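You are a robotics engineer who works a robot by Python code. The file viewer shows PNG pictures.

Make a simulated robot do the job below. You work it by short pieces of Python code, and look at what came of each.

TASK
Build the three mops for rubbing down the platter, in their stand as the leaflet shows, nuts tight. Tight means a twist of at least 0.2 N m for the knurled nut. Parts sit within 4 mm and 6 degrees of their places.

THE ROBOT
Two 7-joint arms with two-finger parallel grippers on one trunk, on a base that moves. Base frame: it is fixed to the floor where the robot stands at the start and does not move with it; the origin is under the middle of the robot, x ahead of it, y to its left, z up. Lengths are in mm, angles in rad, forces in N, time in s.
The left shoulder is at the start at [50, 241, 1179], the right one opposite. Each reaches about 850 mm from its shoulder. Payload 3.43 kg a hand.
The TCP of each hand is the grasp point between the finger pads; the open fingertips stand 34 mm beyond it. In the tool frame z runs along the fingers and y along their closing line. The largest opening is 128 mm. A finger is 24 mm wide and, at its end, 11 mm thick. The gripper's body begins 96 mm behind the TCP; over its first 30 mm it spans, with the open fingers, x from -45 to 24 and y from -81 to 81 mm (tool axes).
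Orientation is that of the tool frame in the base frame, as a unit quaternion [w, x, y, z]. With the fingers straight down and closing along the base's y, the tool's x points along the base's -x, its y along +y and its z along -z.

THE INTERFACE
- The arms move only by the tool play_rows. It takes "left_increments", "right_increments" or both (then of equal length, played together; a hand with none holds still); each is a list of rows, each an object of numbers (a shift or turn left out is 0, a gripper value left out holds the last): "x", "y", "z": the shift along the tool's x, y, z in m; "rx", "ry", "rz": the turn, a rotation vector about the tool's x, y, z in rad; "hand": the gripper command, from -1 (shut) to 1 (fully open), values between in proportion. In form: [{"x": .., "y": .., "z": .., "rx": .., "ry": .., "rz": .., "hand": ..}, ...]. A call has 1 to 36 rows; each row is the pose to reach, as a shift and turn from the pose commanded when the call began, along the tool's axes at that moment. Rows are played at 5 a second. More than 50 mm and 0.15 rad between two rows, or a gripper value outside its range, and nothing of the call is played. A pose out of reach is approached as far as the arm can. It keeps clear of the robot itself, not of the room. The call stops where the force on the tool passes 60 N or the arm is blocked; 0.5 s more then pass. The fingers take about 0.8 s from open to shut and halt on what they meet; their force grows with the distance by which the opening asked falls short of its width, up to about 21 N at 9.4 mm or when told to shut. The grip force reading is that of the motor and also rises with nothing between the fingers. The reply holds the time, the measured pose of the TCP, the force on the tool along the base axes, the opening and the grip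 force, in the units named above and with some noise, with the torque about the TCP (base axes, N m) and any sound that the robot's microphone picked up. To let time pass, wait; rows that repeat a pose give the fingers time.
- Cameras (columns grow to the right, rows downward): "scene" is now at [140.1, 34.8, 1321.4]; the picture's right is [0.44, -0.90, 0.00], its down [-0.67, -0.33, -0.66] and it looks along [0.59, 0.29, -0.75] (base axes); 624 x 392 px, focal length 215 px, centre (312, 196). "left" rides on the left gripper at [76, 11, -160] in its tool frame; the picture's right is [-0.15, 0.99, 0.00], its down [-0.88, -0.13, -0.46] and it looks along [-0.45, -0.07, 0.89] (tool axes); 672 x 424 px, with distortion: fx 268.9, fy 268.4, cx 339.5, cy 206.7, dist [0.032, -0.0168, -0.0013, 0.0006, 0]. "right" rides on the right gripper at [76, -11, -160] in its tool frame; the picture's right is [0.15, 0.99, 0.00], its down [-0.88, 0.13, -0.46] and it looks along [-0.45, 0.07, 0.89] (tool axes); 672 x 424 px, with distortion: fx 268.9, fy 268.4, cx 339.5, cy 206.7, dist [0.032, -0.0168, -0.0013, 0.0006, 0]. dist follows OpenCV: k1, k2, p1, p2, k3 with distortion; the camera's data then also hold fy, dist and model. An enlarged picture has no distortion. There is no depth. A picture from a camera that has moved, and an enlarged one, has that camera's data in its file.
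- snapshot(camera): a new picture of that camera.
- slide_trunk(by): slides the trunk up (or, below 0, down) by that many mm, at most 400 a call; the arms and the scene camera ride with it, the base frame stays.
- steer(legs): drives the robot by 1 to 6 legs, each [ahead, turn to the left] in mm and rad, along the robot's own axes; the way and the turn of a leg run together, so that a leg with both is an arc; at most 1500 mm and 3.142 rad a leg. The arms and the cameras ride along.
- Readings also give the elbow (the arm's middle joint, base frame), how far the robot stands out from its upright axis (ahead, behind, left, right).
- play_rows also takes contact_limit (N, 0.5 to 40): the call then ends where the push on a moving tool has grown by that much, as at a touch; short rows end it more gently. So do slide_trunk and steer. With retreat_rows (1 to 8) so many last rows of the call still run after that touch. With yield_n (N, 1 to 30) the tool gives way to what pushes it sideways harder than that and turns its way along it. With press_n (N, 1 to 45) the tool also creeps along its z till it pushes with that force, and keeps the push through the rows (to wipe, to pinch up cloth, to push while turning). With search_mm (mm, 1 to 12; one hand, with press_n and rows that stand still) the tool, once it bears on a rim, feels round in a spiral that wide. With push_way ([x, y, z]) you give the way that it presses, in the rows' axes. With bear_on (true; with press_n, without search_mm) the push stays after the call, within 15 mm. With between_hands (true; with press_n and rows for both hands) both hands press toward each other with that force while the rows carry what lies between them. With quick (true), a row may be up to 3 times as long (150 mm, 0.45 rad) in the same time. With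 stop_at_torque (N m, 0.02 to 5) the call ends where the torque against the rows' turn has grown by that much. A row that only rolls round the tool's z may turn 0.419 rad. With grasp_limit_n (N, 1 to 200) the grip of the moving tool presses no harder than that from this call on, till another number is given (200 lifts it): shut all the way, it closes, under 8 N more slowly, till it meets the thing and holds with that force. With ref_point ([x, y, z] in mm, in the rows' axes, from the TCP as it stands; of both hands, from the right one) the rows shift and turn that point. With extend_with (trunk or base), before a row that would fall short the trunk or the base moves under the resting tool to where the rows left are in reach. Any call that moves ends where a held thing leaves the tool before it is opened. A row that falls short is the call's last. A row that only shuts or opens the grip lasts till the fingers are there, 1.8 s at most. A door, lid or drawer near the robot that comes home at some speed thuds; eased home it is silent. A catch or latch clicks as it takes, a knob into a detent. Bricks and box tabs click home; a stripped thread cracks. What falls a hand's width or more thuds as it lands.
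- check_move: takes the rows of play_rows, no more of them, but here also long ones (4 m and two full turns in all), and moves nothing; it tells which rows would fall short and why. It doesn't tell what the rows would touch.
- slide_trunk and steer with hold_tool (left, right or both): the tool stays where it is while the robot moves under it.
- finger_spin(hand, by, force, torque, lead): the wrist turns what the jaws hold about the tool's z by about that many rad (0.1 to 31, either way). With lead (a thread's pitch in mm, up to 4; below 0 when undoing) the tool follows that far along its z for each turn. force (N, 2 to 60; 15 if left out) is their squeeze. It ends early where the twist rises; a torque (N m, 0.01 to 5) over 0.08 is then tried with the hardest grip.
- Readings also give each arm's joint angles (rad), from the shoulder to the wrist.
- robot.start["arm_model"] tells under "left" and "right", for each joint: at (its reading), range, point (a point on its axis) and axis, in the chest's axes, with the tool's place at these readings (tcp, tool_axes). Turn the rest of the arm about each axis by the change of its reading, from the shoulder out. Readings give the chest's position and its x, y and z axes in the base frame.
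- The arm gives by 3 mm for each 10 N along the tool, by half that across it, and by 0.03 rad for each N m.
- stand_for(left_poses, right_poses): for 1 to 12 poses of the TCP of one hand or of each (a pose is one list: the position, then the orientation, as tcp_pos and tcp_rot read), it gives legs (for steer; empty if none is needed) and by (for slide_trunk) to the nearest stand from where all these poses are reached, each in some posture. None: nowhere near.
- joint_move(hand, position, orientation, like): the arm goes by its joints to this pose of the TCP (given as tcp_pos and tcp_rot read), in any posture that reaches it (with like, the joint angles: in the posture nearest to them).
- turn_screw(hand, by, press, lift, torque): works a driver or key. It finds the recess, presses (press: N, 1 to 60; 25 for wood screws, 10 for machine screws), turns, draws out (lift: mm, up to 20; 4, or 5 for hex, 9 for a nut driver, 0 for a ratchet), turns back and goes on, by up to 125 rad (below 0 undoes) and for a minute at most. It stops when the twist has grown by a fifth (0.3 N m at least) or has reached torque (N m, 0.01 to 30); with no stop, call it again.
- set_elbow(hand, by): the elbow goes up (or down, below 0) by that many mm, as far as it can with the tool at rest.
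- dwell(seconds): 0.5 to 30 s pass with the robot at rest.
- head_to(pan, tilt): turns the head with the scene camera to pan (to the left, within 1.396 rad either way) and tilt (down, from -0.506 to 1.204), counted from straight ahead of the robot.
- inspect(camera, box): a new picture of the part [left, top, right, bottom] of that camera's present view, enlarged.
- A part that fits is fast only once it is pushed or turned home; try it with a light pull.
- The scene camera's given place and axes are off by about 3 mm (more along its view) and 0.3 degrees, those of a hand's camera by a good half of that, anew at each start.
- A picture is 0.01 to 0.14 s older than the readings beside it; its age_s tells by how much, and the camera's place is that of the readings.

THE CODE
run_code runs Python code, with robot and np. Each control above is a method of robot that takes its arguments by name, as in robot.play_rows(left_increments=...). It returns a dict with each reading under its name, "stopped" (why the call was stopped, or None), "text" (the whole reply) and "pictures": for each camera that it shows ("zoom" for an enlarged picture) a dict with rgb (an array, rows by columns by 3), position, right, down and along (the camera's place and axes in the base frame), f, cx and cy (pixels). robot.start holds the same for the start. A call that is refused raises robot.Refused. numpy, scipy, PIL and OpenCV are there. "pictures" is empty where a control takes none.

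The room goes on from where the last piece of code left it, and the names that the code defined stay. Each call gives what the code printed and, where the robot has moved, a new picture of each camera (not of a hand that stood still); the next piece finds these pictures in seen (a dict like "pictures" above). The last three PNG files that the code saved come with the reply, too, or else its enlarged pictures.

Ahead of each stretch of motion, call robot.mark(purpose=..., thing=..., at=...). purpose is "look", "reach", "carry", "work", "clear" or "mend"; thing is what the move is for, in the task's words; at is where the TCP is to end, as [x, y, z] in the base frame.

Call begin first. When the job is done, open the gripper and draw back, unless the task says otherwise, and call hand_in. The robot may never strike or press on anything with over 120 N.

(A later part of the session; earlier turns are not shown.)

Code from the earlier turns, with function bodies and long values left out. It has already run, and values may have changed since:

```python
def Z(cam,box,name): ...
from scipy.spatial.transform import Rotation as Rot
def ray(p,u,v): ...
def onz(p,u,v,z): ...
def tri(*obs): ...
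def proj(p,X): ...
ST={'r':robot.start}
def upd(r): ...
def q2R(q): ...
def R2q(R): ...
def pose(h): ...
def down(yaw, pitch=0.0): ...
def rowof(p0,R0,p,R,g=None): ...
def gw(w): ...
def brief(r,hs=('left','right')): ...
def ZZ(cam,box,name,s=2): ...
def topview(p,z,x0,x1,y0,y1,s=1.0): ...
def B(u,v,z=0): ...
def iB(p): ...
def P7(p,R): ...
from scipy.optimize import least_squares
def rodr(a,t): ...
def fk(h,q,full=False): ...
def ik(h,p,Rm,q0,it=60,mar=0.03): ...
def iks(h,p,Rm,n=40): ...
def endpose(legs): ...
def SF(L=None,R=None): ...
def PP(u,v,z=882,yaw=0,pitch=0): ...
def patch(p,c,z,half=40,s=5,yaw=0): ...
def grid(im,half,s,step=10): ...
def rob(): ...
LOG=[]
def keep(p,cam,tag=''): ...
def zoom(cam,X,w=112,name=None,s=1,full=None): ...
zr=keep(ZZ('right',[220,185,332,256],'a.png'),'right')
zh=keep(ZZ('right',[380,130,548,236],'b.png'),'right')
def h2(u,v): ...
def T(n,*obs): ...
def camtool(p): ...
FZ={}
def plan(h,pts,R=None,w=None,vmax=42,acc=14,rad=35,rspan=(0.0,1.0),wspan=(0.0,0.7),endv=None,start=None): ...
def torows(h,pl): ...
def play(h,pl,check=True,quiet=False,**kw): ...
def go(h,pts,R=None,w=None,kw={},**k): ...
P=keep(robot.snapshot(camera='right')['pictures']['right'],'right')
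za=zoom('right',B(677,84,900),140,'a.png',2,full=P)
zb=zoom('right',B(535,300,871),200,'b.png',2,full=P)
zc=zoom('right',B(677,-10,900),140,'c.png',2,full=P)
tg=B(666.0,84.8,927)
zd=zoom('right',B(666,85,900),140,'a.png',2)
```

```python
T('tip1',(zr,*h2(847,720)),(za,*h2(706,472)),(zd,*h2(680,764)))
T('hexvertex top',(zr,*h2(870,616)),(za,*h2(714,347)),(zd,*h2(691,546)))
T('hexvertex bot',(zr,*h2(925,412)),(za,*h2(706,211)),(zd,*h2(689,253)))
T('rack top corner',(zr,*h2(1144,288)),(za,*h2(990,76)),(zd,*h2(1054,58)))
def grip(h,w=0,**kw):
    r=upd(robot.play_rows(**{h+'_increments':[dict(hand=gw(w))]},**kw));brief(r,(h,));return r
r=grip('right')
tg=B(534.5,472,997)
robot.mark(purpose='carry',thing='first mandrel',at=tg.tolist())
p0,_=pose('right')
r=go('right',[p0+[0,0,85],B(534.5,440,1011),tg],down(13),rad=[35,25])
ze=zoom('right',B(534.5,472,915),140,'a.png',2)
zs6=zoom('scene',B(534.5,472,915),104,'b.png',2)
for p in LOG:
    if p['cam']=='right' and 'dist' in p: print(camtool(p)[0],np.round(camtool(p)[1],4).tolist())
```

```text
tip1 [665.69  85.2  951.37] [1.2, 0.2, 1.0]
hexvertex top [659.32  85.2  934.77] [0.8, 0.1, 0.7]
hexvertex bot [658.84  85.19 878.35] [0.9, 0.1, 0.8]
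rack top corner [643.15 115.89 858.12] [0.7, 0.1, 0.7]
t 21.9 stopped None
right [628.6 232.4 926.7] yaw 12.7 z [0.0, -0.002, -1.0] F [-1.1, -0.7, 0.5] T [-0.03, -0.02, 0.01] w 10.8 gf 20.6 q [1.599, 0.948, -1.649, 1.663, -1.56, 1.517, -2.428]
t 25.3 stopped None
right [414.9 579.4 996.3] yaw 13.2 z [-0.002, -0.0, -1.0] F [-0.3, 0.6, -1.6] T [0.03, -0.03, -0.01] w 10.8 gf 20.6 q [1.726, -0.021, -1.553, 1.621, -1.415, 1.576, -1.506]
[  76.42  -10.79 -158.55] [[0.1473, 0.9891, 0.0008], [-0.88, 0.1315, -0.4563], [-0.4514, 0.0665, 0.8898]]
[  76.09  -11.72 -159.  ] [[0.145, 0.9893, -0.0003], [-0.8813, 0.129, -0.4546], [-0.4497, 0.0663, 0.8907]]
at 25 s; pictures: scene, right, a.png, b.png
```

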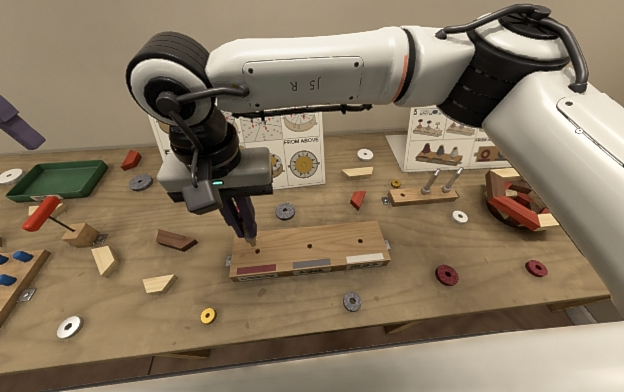

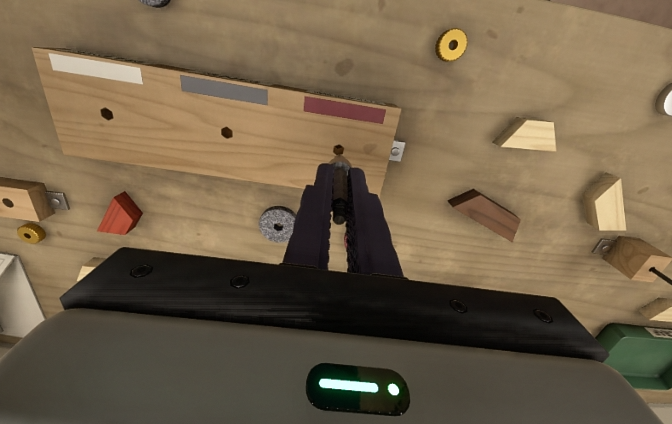

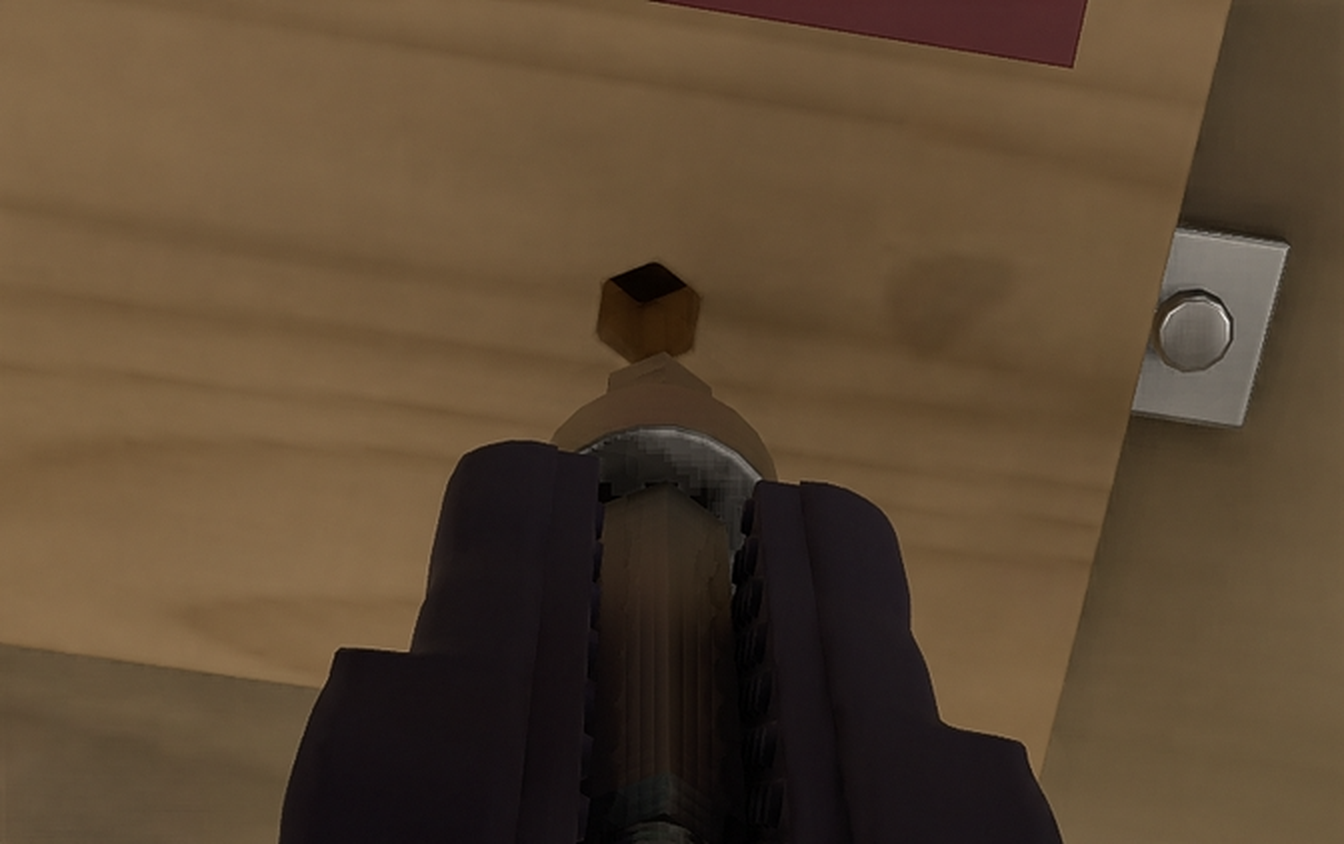

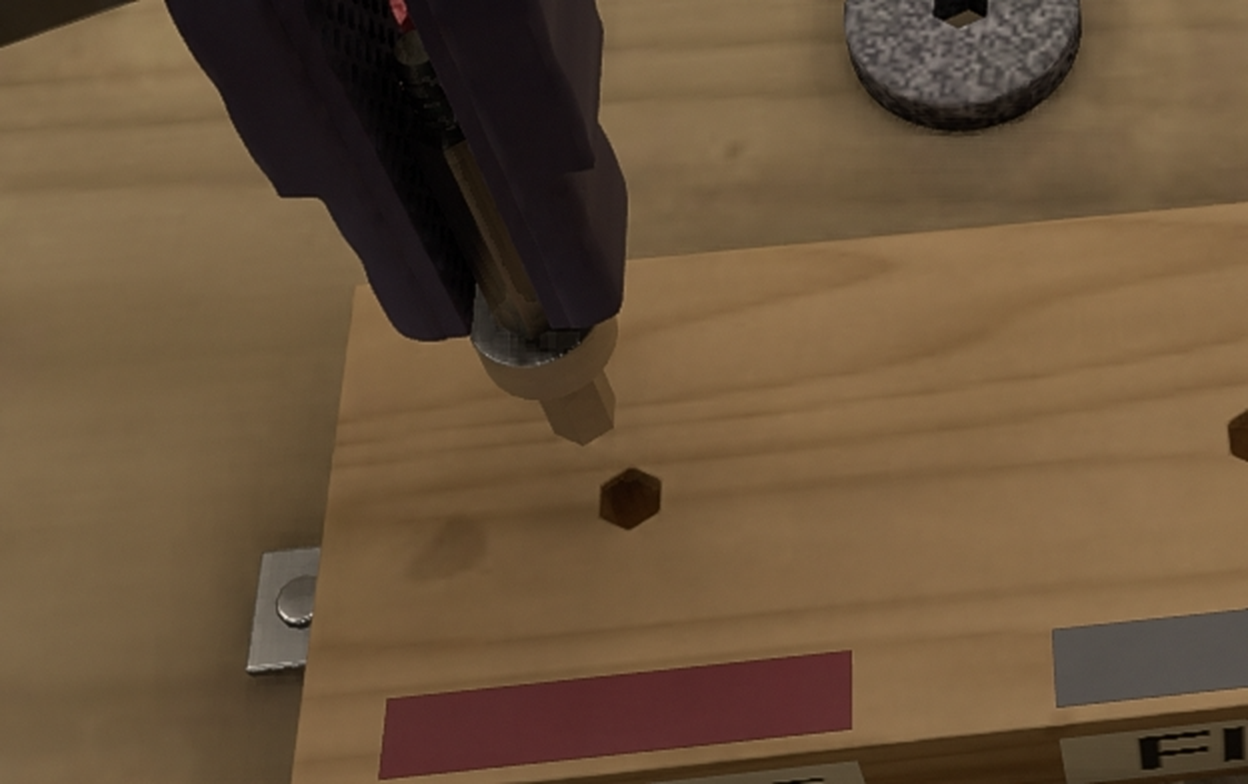

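```python
PD=keep(robot.snapshot(camera='right')['pictures']['right'],'right')
zf=zoom('right',B(534.5,300,873),200,'a.png',2,full=PD)
zg=zoom('right',B(690,110,850),112,'b.png',2,full=PD)
zh2=zoom('right',B(534.5,472,885),80,'c.png',2,full=PD)
last=None
for p in LOG:
    if p['cam']=='right':
        t,A=camtool(p);k=(tuple(p['position']),tuple(p['tp']))
        if k!=last: print(p['position'],p['tp'],t,np.round(A[2],4).tolist(),np.round(A[0],4).tolist())
        last=k
```

```text
[ 365.1  213.9 1308.1] [ 437.   241.1 1149.4] [  76.42  -10.79 -158.55] [-0.4514, 0.0665, 0.8898] [0.1473, 0.9891, 0.0008]
[ 570.   205.9 1164.5] [ 641.4  234.7 1005.5] [  76.09  -11.72 -159.  ] [-0.4497, 0.0663, 0.8907] [0.145, 0.9893, -0.0003]
[ 557.8  204.8 1085.7] [630.1 233.2 925.7] [  76.82  -12.07 -159.96] [-0.4514, 0.0684, 0.8897] [0.1457, 0.9893, -0.002]
[ 344.1  550.7 1157. ] [414.9 579.4 996.3] [  75.8   -11.72 -160.55] [-0.4519, 0.0669, 0.8895] [0.1464, 0.9892, 0.0]
at 25 s; pictures: a.png, b.png, c.png
```

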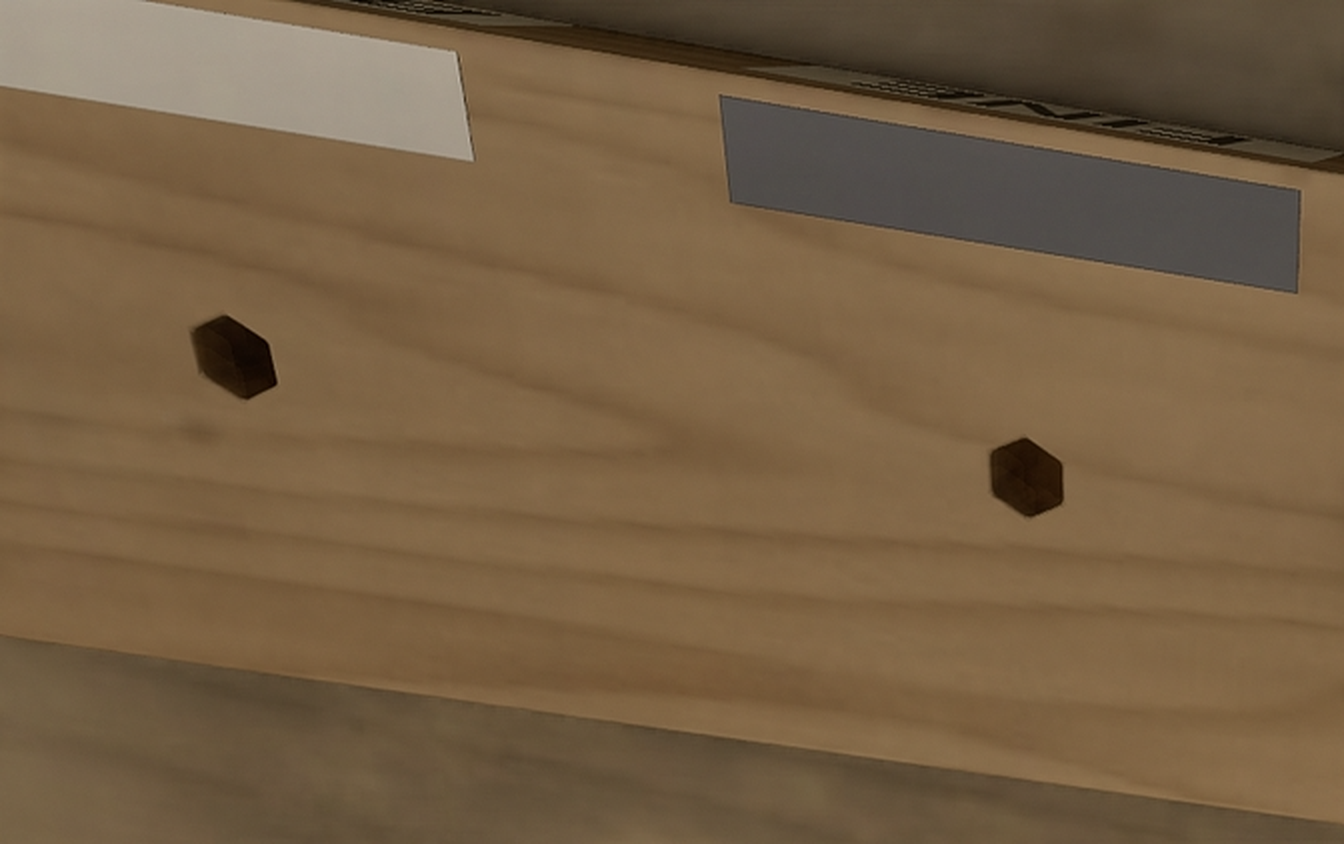

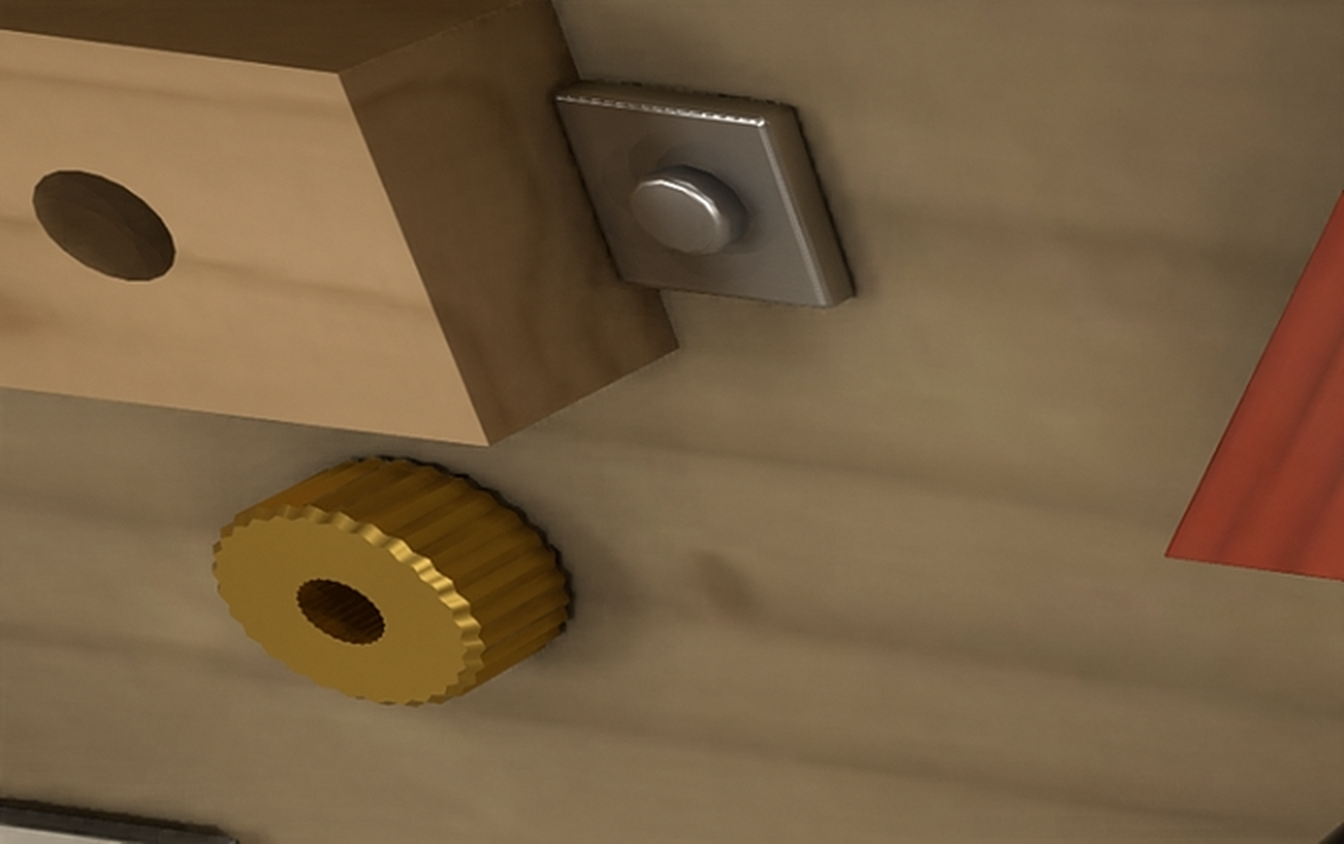

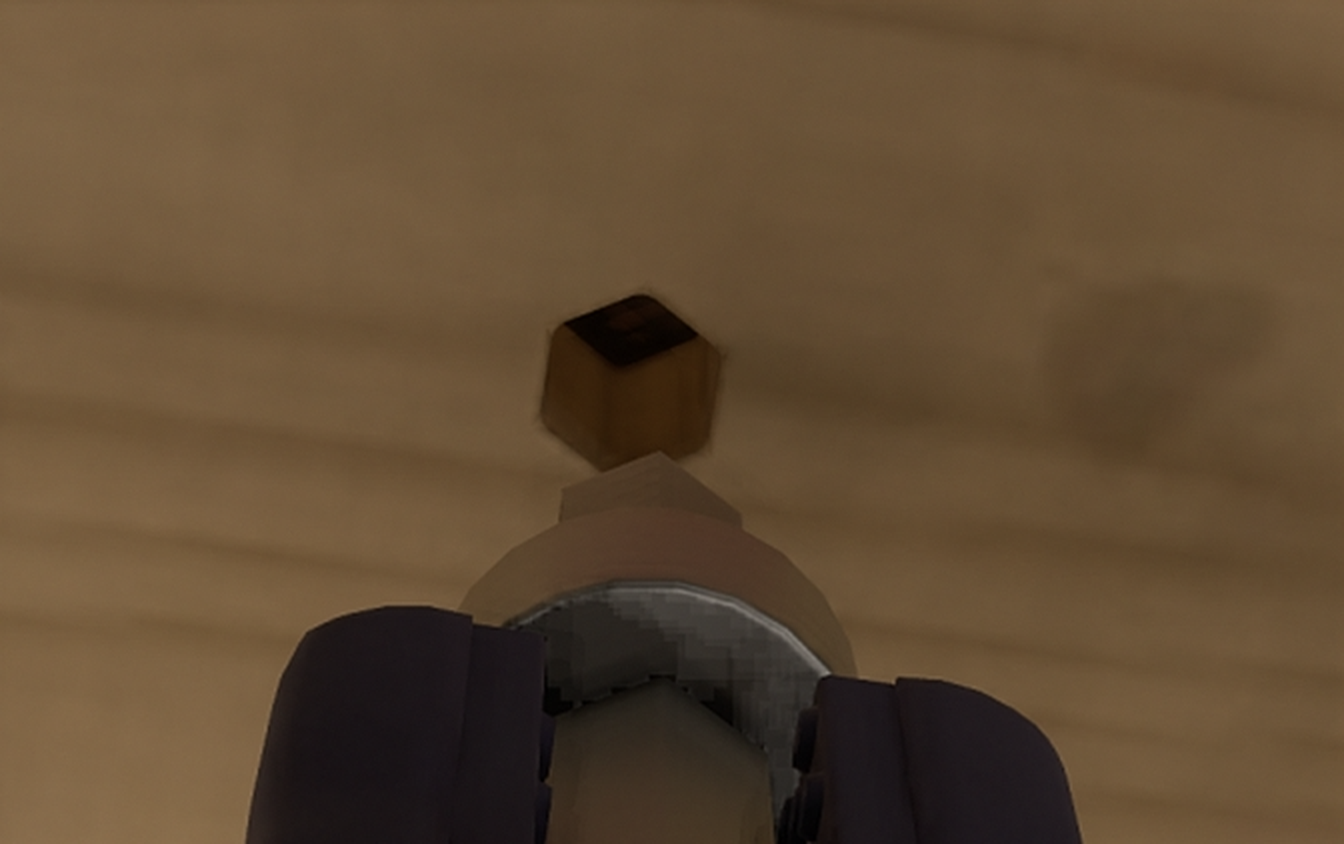

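```python
OBS={
'tip1':[(zr,847,720),(za,706,472),(zd,680,764)],
'hvt':[(zr,870,616),(za,714,347),(zd,691,546)],
'hvb':[(zr,925,412),(za,706,211),(zd,689,253)],
'rtc':[(zr,1144,288),(za,990,76),(zd,1054,58),(zg,340,72)],
'rtb':[(zr,1112,522),(za,914,451),(zg,488,446)],
'nut':[(za,581,638),(zd,542,716),(zg,341,611)],
'tab':[(zr,1257,429),(za,1087,353),(zd,1172,367),(zg,830,309)],
'buff':[(zh,140,286),(zb,460,118),(zf,233,357)],
'fine':[(zh,665,360),(zb,1237,272),(zf,1026,477)],
'coarse':[(zh,1173,432),(ze,648,315)],
'ws1':[(zh,389,95),(zf,458,52)],'ws2':[(zh,371,162),(zf,474,162)],
'gs1':[(zh,557,120),(zf,720,95)],'gs2':[(zh,537,185),(zf,730,202)],'gs3':[(zh,933,175),(zf,1301,190)],'gs4':[(zh,908,239),(zf,1297,293)],
'tip2':[(zr,397,669),(zc,896,496)],
}
def corr(p,dr,dt=(0,0,0)):
    A=np.array([p['right'],p['down'],p['along']],float).T
    U,_,Vt=np.linalg.svd(A);A=U@Vt
    A2=A@Rot.from_rotvec(dr).as_matrix();q=dict(p);q['right'],q['down'],q['along']=A2.T;q['position']=np.array(p['position'])+A@np.array(dt,float);return q
def res(x,show=False):
    out=[]
    for n,ob in OBS.items():
        o=[(corr(p,x[:3]),*h2(u,v)) for p,u,v in ob];X,e=tri(*o)
        ee=[]
        for p,u,v in o:
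            a,d=ray(p,u,v);w=(X-a)-d*(d@(X-a));out+=list(w);ee.append(round(float(np.linalg.norm(w)),2))
        if show:print(n,iB(X),ee)
    return np.array(out)
s=least_squares(res,np.zeros(3),x_scale=0.001);print(np.degrees(s.x)*1000,np.sqrt(np.mean(res(np.zeros(3))**2)),np.sqrt(np.mean(s.fun**2)));res(s.x,True);DR=s.x
```

```text
[-398.83  121.91  -66.93] 0.4013765202124642 0.17190886170260541
tip1 [666.59  85.99 953.6 ] [0.08, 0.11, 0.19]
hvt [660.16  86.   937.54] [0.33, 0.17, 0.34]
hvb [659.91  86.13 881.97] [0.14, 0.28, 0.36]
rtc [643.97 116.31 863.42] [0.7, 0.61, 0.18, 0.28]
rtb [687.75 115.99 863.82] [0.37, 0.32, 0.16]
nut [721.18  80.11 853.76] [0.32, 0.32, 0.07]
tab [677.46 137.81 845.4 ] [0.35, 0.51, 0.42, 0.2]
buff [536.02 240.86 877.48] [0.35, 0.55, 0.27]
fine [536.16 355.64 877.53] [0.38, 0.67, 0.36]
coarse [536.02 470.42 877.64] [0.07, 0.07]
ws1 [489.22 280.73 877.75] [0.07, 0.07]
ws2 [502.99 280.86 878.34] [0.06, 0.06]
gs1 [489.22 315.71 878.  ] [0.08, 0.08]
gs2 [502.8  315.82 878.48] [0.1, 0.1]
gs3 [489.17 395.52 878.02] [0.07, 0.07]
gs4 [502.83 395.53 878.6 ] [0.11, 0.11]
tip2 [666.34  25.7  954.33] [0.22, 0.22]
at 25 s; pictures: none, as the robot has not moved
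```

```python
def camR(p):
    A=np.array([p['right'],p['down'],p['along']],float).T;U,_,Vt=np.linalg.svd(A);return Rot.from_matrix(U@Vt)
def mountmean(c):
    seenk={};
    for p in LOG:
        if p['cam']==c: seenk[tuple(p['position'])]=p
    ps=list(seenk.values())
    return np.mean([p['tR'].inv().apply(p['position']-p['tp']) for p in ps],0),Rot.concatenate([p['tR'].inv()*camR(p) for p in ps]).mean(),len(ps)
for r_,c in((robot.start,'right'),(robot.start,'left')):
    p=dict(r_['pictures'][c]);p['cam']=c;p['tag']='';p['tp']=np.array(r_[c+'_tcp_pos']);p['tR']=q2R(r_[c+'_tcp_rot']);LOG.append(p)
MT={c:mountmean(c) for c in('left','right')};print(MT['right'][0],MT['left'][0])
CAL={'right':dict(dr=DR,dt=np.zeros(3)),'left':dict(dr=np.zeros(3),dt=np.zeros(3))}
def toolof(p):
    t,Rm,_=MT[p['cam']];R=camR(p)*Rm.inv();return np.array(p['position'])-R.apply(t),R
def C(p): return corr(p,CAL[p['cam']]['dr'],CAL[p['cam']]['dt'])
FO={'right':[(FZ['right',-1],128,-1,1,325,108),(FZ['right',-1],128,-1,-1,326,287),(FZ['right',1],128,1,1,373,120),(FZ['right',1],128,1,-1,324,281),
 (zd,30.2,-1,1,*h2(485,208)),(zd,30.2,1,1,*h2(887,268)),(za,44.2,-1,1,*h2(394,491)),(za,44.2,1,1,*h2(976,577))]}
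def fres(x,c):
    o=[]
    for p,w,sy,sx,u,v in FO[c]:
        tp,tR=toolof(p);q=corr(p,CAL[c]['dr'],x[:3])
        o+=list(proj(q,tp+tR.apply([sx*x[4],sy*(w/2+x[3]),34]))[0]-[u,v])
    return np.array(o)
s=least_squares(fres,[0,0,0,0.5,12],args=('right',));print(s.x,s.fun)
print('dt in tool',MT['right'][1].apply(s.x[:3]),'true mount',MT['right'][0]+MT['right'][1].apply(s.x[:3]))
CAL['right']['dt']=s.x[:3]
def T2(n,ob):
    X,e=tri(*[(C(p),*h2(u,v)) for p,u,v in ob]);print(n,iB(X),e);return X
for n in('tip1','hvb','tab','buff','fine','coarse'):T2(n,OBS[n])
def intool(p,u,v,zt):
    tp,tR=toolof(p);o,d=ray(C(p),u,v);o=tR.inv().apply(o-tp);d=tR.inv().apply(d);return o+d*(zt-o[2])/d[2]
print('tool at grip',iB(toolof(zd)[0]),'now',iB(toolof(zh2)[0]),toolof(zh2)[1].as_matrix().round(4).tolist())
for zt in(80,82,84):
    print(zt,[intool(zh2,*h2(u,v),zt) for u,v in((563,489),(659,452),(741,515))])
print([iB(onz(C(zh2),*h2(u,v),878)) for u,v in((644,289),(724,354),(709,449),(540,418),(550,330))])
```

```text
[  76.17  -11.49 -159.47] [  74.45   11.55 -159.62]
[-0.07 -1.26  2.04  0.65 11.83] [ 0.01  0.5  -1.37 -0.76  0.78 -1.77 -2.09  0.15  0.72  1.05  0.91 -0.23
  0.62  1.41  0.86 -0.01]
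dt in tool [ 0.17 -0.1   2.39] true mount [  76.34  -11.59 -157.08]
tip1 [666.42  85.89 951.21] [0.1, 0.1, 0.2]
hvb [659.73  86.03 879.58] [0.1, 0.3, 0.4]
tab [677.29 137.71 843.01] [0.3, 0.5, 0.4, 0.2]
buff [535.84 240.76 875.09] [0.4, 0.5, 0.3]
fine [535.98 355.54 875.13] [0.4, 0.7, 0.4]
coarse [535.84 470.32 875.25] [0.1, 0.1]
tool at grip [665.76  85.18 926.21] now [535.07 470.99 997.43] [[-0.9735, -0.2289, -0.0013], [-0.2289, 0.9735, -0.0002], [0.0013, 0.0001, -1.0]]
80 [array([ 4.58, -5.05, 80.  ]), array([ 7.36, -0.24, 80.  ]), array([ 4.57,  4.65, 80.  ])]
82 [array([ 3.98, -4.99, 82.  ]), array([ 6.78, -0.15, 82.  ]), array([ 3.97,  4.79, 82.  ])]
84 [array([ 3.37, -4.94, 84.  ]), array([ 6.19, -0.05, 84.  ]), array([ 3.36,  4.92, 84.  ])]
[array([529.04, 470.19, 878.  ]), array([532.29, 475.69, 878.  ]), array([538.36, 475.73, 878.  ]), array([538.01, 465.01, 878.  ]), array([532.43, 464.84, 878.  ])]
at 25 s; pictures: none, as the robot has not moved
```

```python
CP={}
def snap(h):
    p=robot.snapshot(camera=h)['pictures'][h];p=keep(p,h);CP[h]=(ST['r'],toolof(p),p);return p
def rawpose(h):
    r=ST['r']; return np.array(r[h+'_tcp_pos'],float),q2R(r[h+'_tcp_rot'])
def keep(p,cam,tag=''):
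    p=dict(p);p['cam']=cam;p['tag']=tag;p['t']=ST['r'].get('time_s')
    if cam!='scene': p['tp'],p['tR']=rawpose(cam)
    LOG.append(p);return p
def pose(h):
    if h not in CP or CP[h][0] is not ST['r']: snap(h)
    return CP[h][1]
def full(h):
    pose(h);return CP[h][2]
def yawof(R):
    M=R.as_matrix();return np.degrees(np.arctan2(-M[0,1],M[1,1]))
def brief(r,hs=('left','right')):
    print('t',r.get('time_s'),'stopped',r.get('stopped'))
    for h in hs:
        p,R=pose(h)
        print(' ',h,'uvz',iB(p),'yaw %.2f'%(yawof(R)-13),'zax',np.round(iB(R.as_matrix()[:,2])[:2],4).tolist(),'F',iB(r[h+'_ft_force']).round(1),'T',r[h+'_wrist_torque'],'w',r[h+'_gripper_width'],'gf',r[h+'_grip_force'],'q',np.array(r[h+'_joint angles']))
def ZM(h,X,w=112,name='a.png',s=2): return zoom(h,X,w,name,s,full=full(h) if h!='scene' else None)
tg=B(535.6,470.3,965)
r=go('right',[tg],down(13),vmax=15,acc=8)
z1=ZM('right',B(535.6,470.3,880),80)
z2=ZM('scene',B(535.6,470.3,880),60,'b.png')
```

```text
t 26.5 stopped None
  right uvz [536.92 470.69 964.27] yaw -0.34 zax [-0.0007, 0.0001] F [ 0.3 -0.5 -1.7] T [-0.02, 0.02, 0.02] w 10.8 gf 20.8 q [ 1.69 -0.02 -1.62  1.64 -1.46  1.51 -1.49]
at 27 s; pictures: scene, right, a.png, b.png
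```

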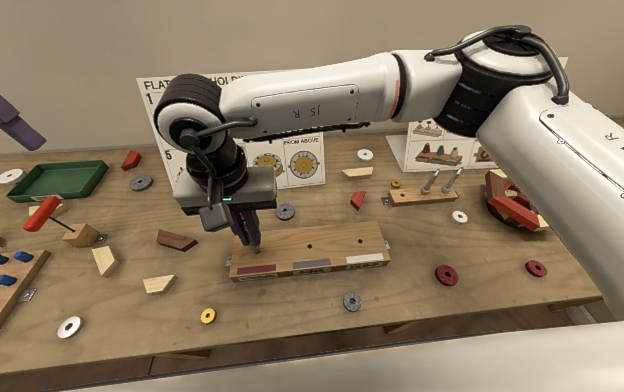

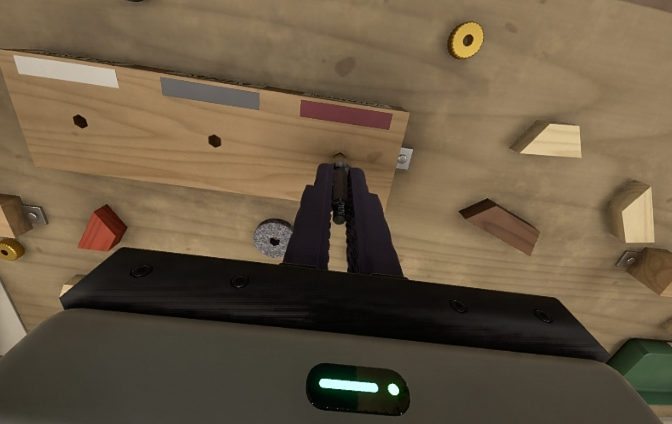

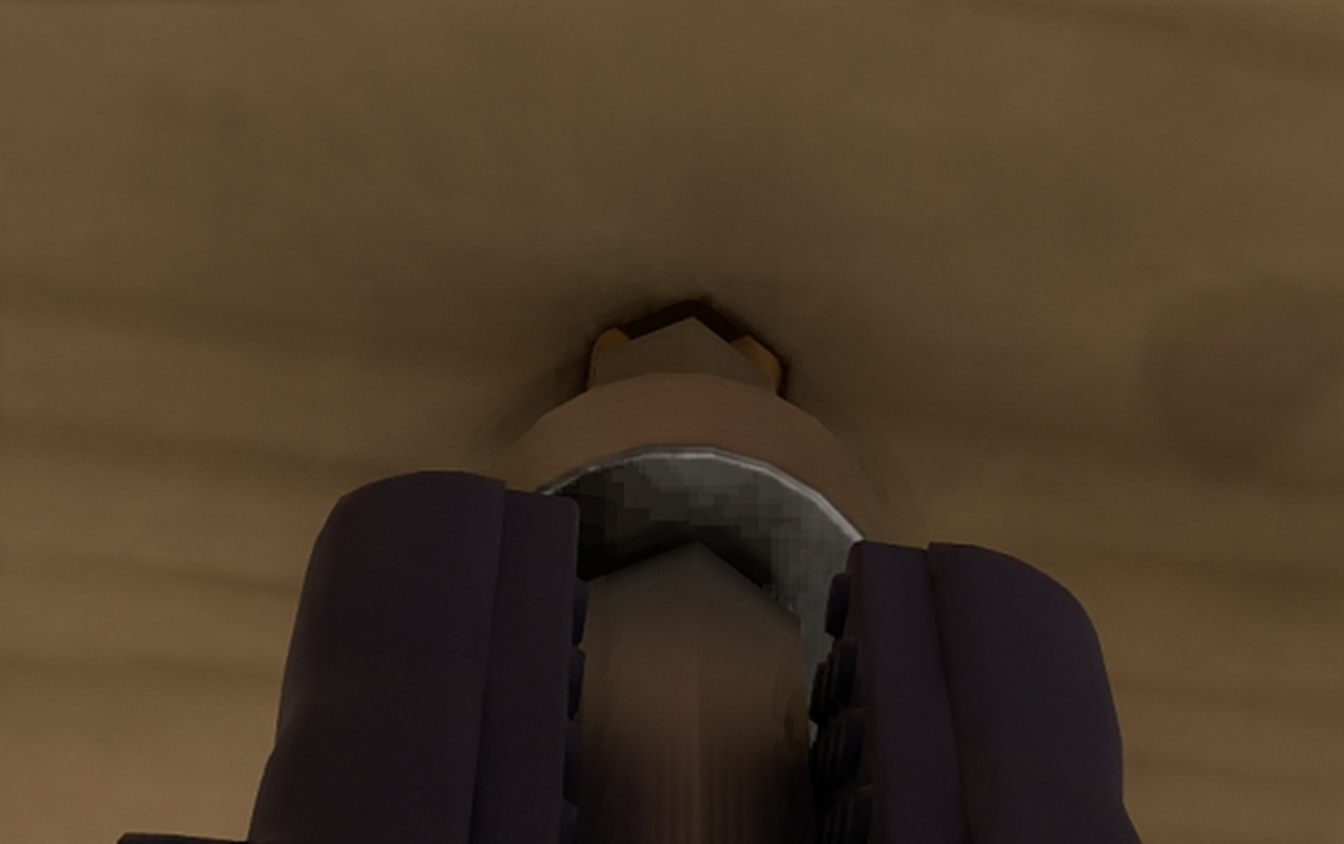

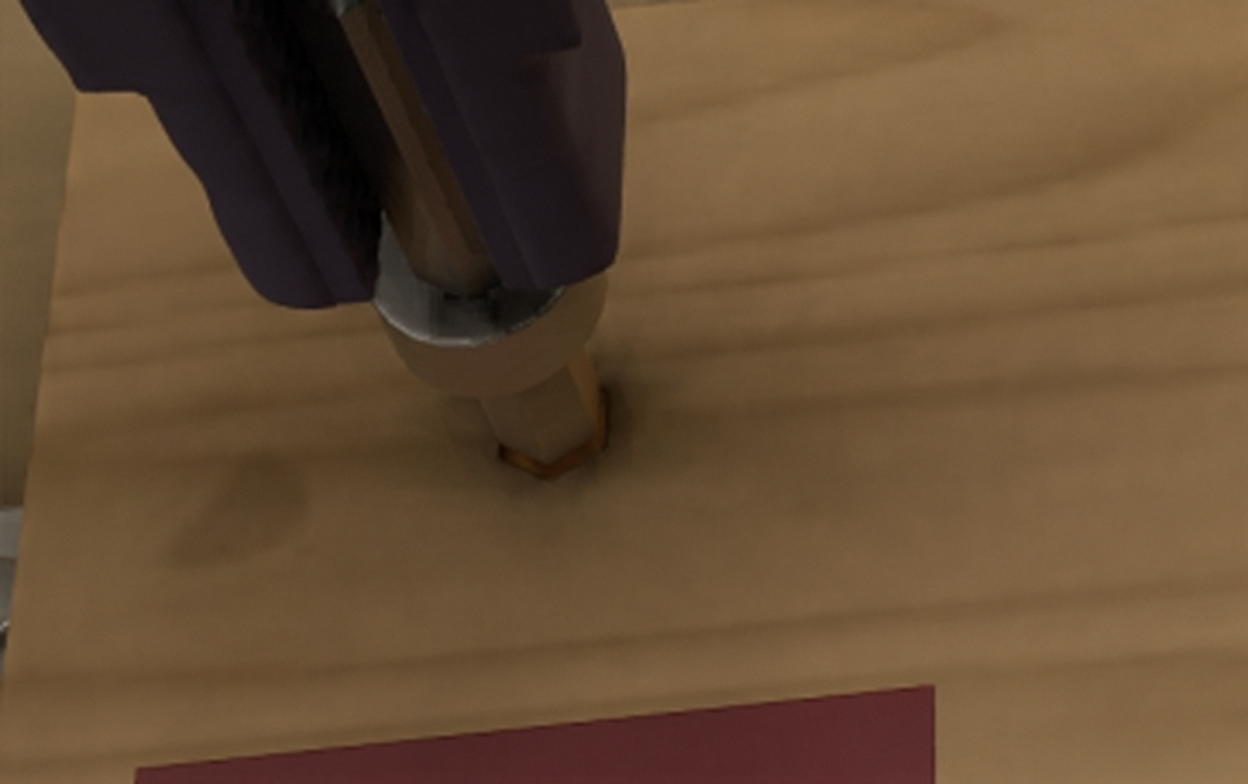

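```python
print(iB(onz(C(z1),*h2(698,296),875.2)),[intool(z1,*h2(u,v),86.5) for u,v in((694,317),)])
def rel(h,steps,**kw):
    """steps: list of (du,dv,dz[,dyaw[,w]]) in bench axes from the present pose"""
    p0,R0=pose(h);pl=[]
    for s in steps:
        s=list(s)+[0,None][len(s)-3:]
        pl.append((p0+B(*s[:3]),Rot.from_euler('z',s[3],degrees=True)*R0,s[4]))
    return play(h,pl,**kw)
r=rel('right',[(0,0,-z) for z in(2,4,7,11,16,21,25,28,30,32)],contact_limit=6)
z1=ZM('right',B(535.6,470.3,880),80)
z2=ZM('scene',B(535.6,470.3,880),60,'b.png')
```

```text
[530.84 471.02 875.2 ] [array([ 5.55,  0.12, 86.5 ])]
t 28.7 stopped None
  right uvz [534.76 470.81 934.87] yaw -0.33 zax [-0.0006, -0.001] F [ 1.1 -0.4  2.8] T [-0.09, 0.01, -0.02] w 10.8 gf 20.8 q [ 1.64 -0.02 -1.67  1.63 -1.51  1.47 -1.49]
at 29 s; pictures: scene, right, a.png, b.png
```

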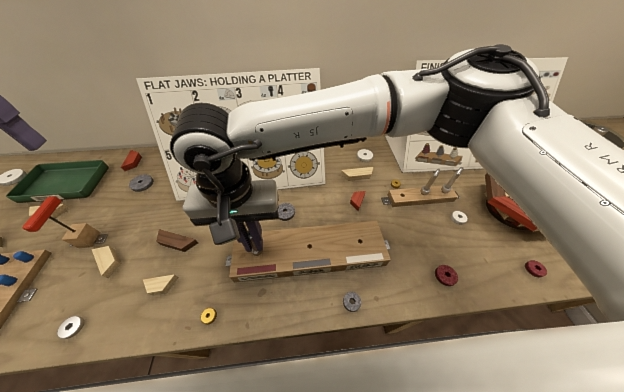

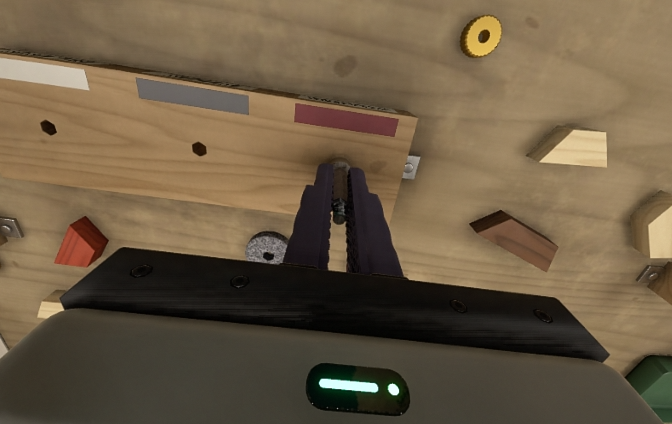

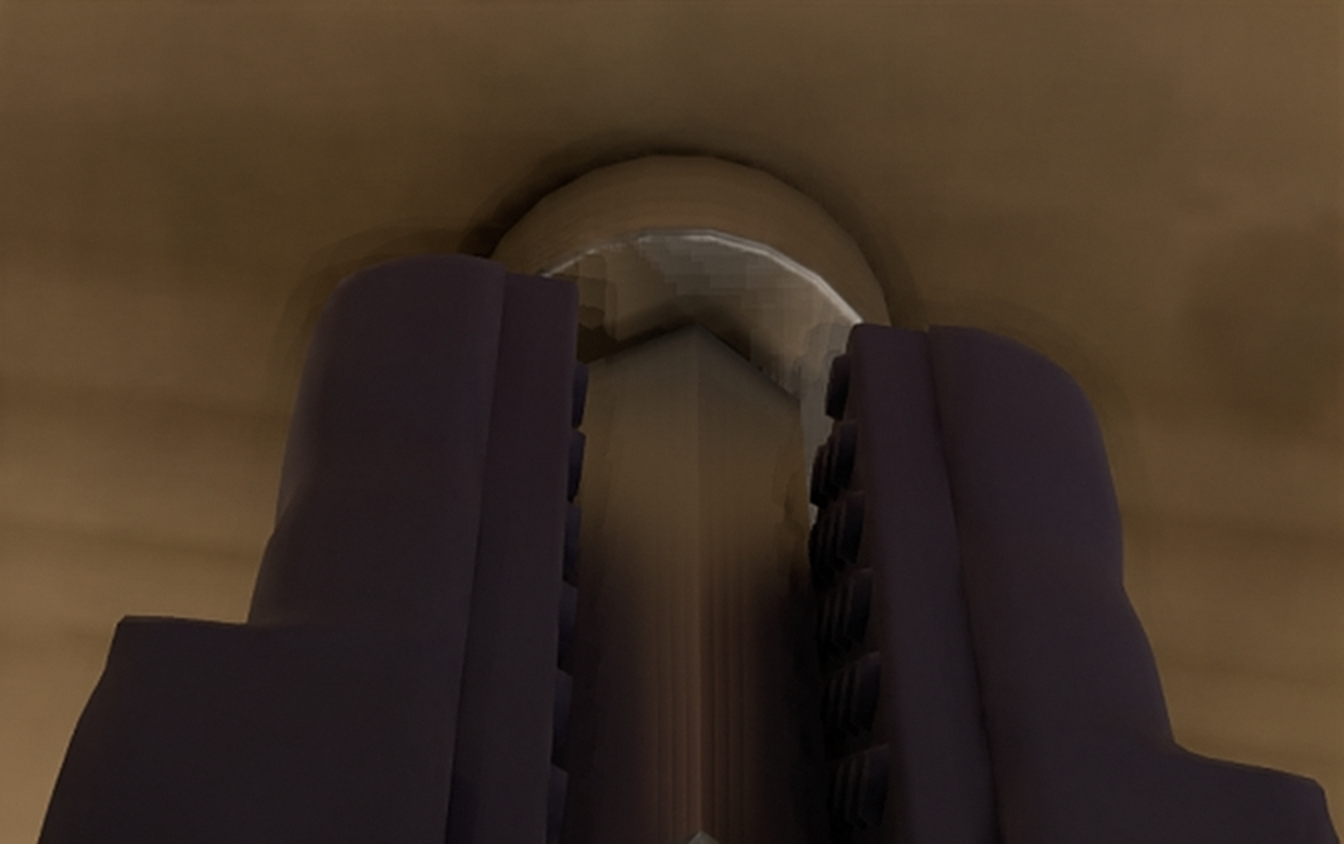

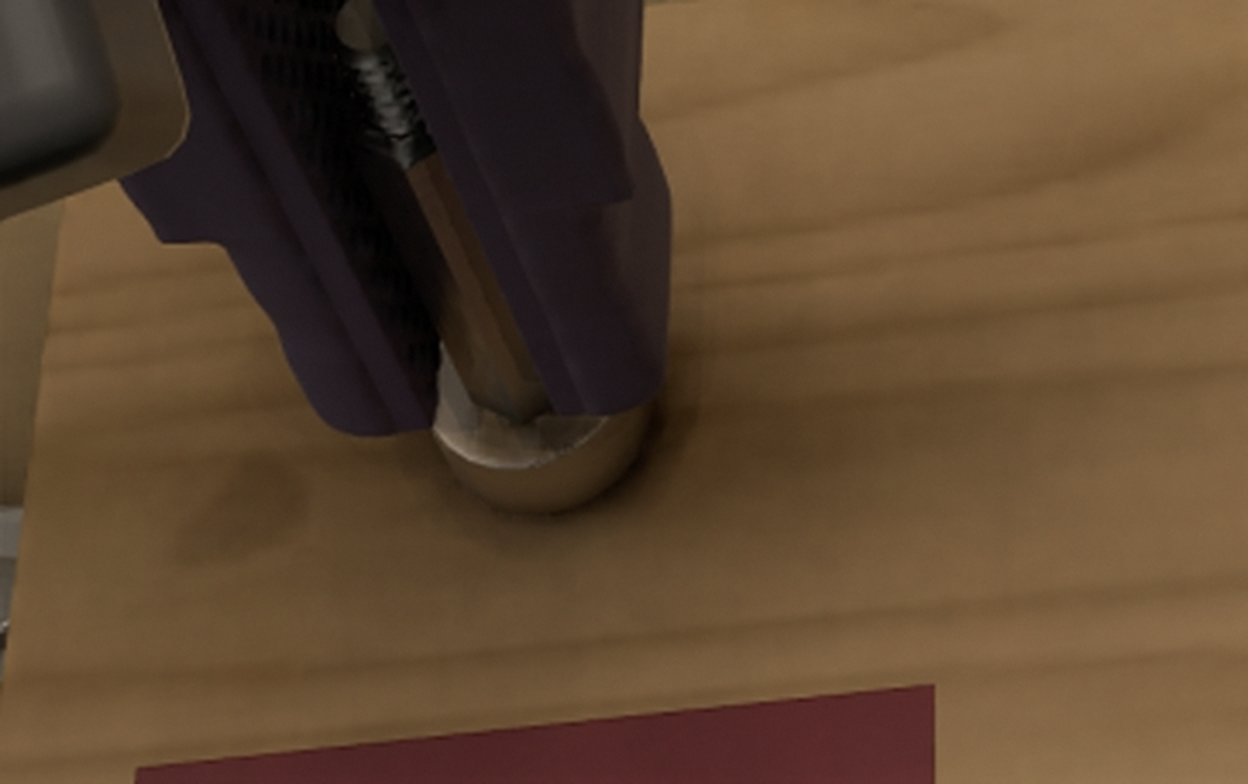

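```python
def pose(h):
    if h not in CP or CP[h][0] is not ST['r']: snap(h)
    pc,Rc=CP[h][1];pr,Rr=rawpose(h)
    return (pc+pr)/2,Rot.concatenate([Rc,Rr]).mean()
def brief(r,hs=('left','right')):
    print('t',r.get('time_s'),'stopped',r.get('stopped'))
    for h in hs:
        p,R=pose(h)
        print(' ',h,'uvz',iB(p),'cam-raw',iB(CP[h][1][0]-rawpose(h)[0]).round(1),'yaw %.2f'%(yawof(R)-13),'zax',np.round(iB(R.as_matrix()[:,2])[:2],4).tolist(),'F',iB(r[h+'_ft_force']).round(1),'T',r[h+'_wrist_torque'],'w',r[h+'_gripper_width'],'gf',r[h+'_grip_force'],'q',np.array(r[h+'_joint angles']))
r=rel('right',[(0,0,-1.5),(0,0,-2.5)])
robot.mark(purpose='clear',thing='first mandrel',at=B(535,470,1010).tolist())
r=rel('right',[(0,0,3.5,0,30),(0,0,3.5,0,30)])
tg=B(666.2,25.4,927)
robot.mark(purpose='reach',thing='second mandrel',at=tg.tolist())
p0,_=pose('right')
r=go('right',[p0+[0,0,85],B(666.2,25.4,1020),tg],down(13),rad=[30,25])
z1=ZM('right',B(666,25,900),140)
z2=ZM('scene',B(535.6,470.3,910),70,'b.png')
```

```text
t 29.3 stopped None
  right uvz [534.86 471.56 934.77] cam-raw [-0.2 -1.4  0.1] yaw -0.30 zax [0.0001, -0.0004] F [-0.8 -1.2  8.8] T [-0.13, 0.02, -0.01] w 10.8 gf 20.8 q [ 1.64 -0.02 -1.67  1.63 -1.51  1.47 -1.49]
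t 30.1 stopped None
  right uvz [535.91 471.58 933.61] cam-raw [-1.  -0.5  0.4] yaw -0.24 zax [-0.0001, 0.0005] F [-0.5  0.2  0. ] T [-0.02, 0.01, 0.0] w 29.9 gf 0.1 q [ 1.64 -0.02 -1.67  1.64 -1.51  1.47 -1.49]
t 34.2 stopped None
  right uvz [665.89  25.24 927.66] cam-raw [-1.4 -0.3 -1.7] yaw 0.25 zax [0.002, -0.0023] F [0.2 0.5 0.2] T [-0.02, 0.03, 0.02] w 29.9 gf 0.1 q [ 1.57  1.05 -1.61  1.6  -1.58  1.52 -2.6 ]
at 34 s; pictures: scene, right, a.png, b.png
```

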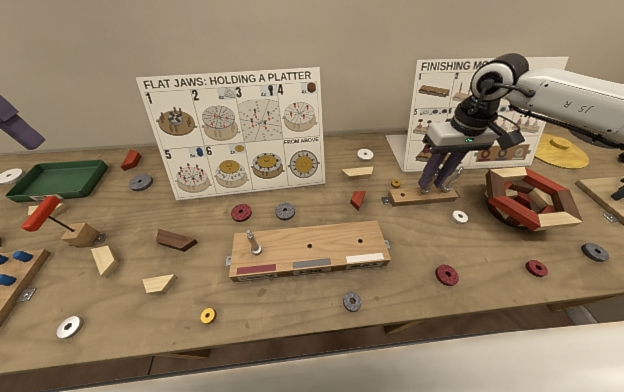

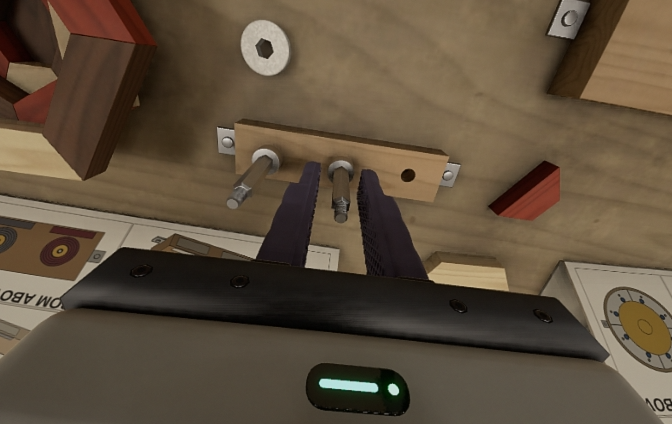

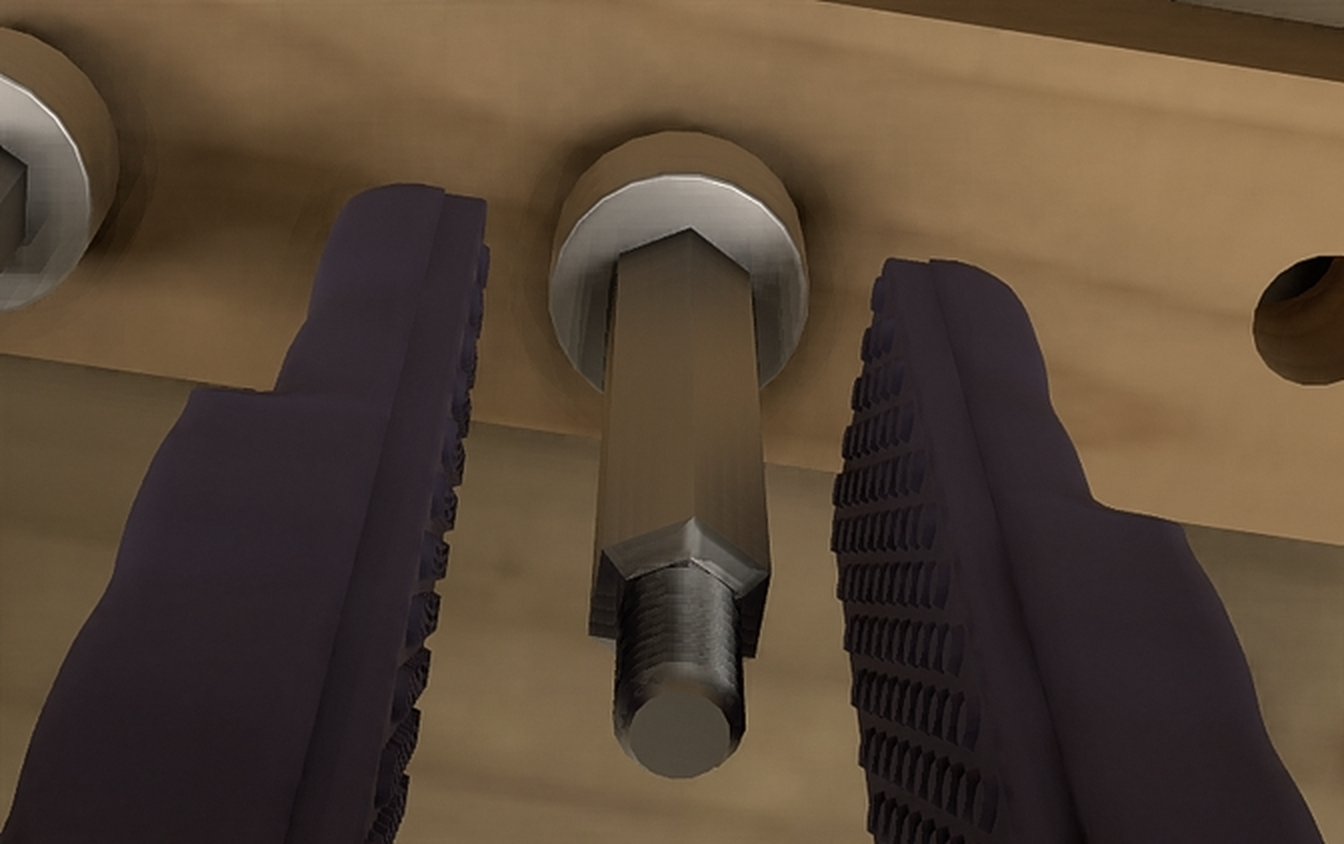

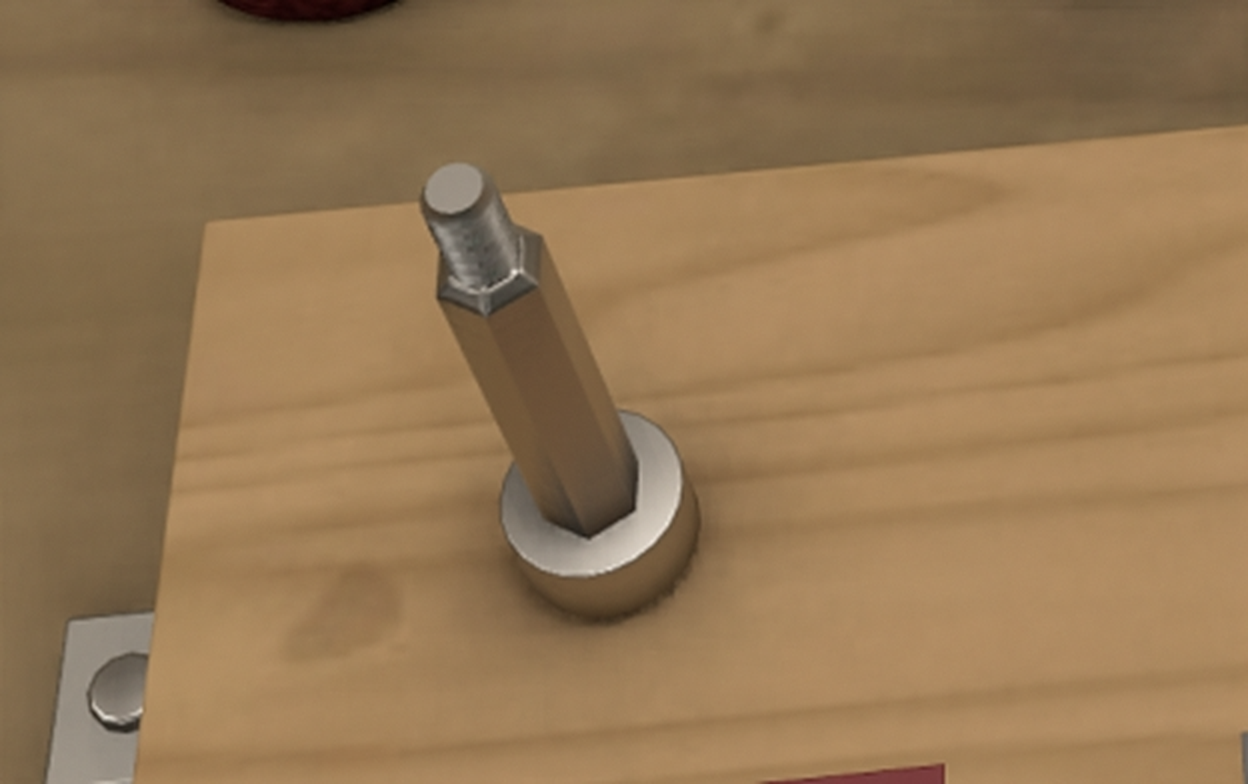

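```python
r=grip('right');zg2=pose('right')[0][2]
tg=B(535.8,355.7,997)
robot.mark(purpose='carry',thing='second mandrel',at=tg.tolist())
p0,_=pose('right')
r=go('right',[p0+[0,0,85],B(535.8,335,1011),tg],down(13),rad=[35,20])
z1=ZM('right',B(535.8,355.7,885),80)
```

```text
t 35.0 stopped None
  right uvz [665.97  25.22 927.62] cam-raw [-1.3 -0.4 -1.8] yaw 0.25 zax [0.0022, -0.0023] F [ 0.2 -0.3 -0.2] T [0.02, -0.01, 0.01] w 10.7 gf 21.0 q [ 1.57  1.05 -1.61  1.6  -1.58  1.52 -2.6 ]
t 38.3 stopped None
  right uvz [537.1  355.19 998.03] cam-raw [ 0.2 -0.2 -1.1] yaw -0.43 zax [0.0008, 0.004] F [ 0.2  0.9 -1.5] T [-0.02, -0.03, 0.0] w 10.7 gf 20.6 q [ 1.74  0.36 -1.55  1.95 -1.4   1.58 -1.55]
at 38 s; pictures: scene, right, a.png
```

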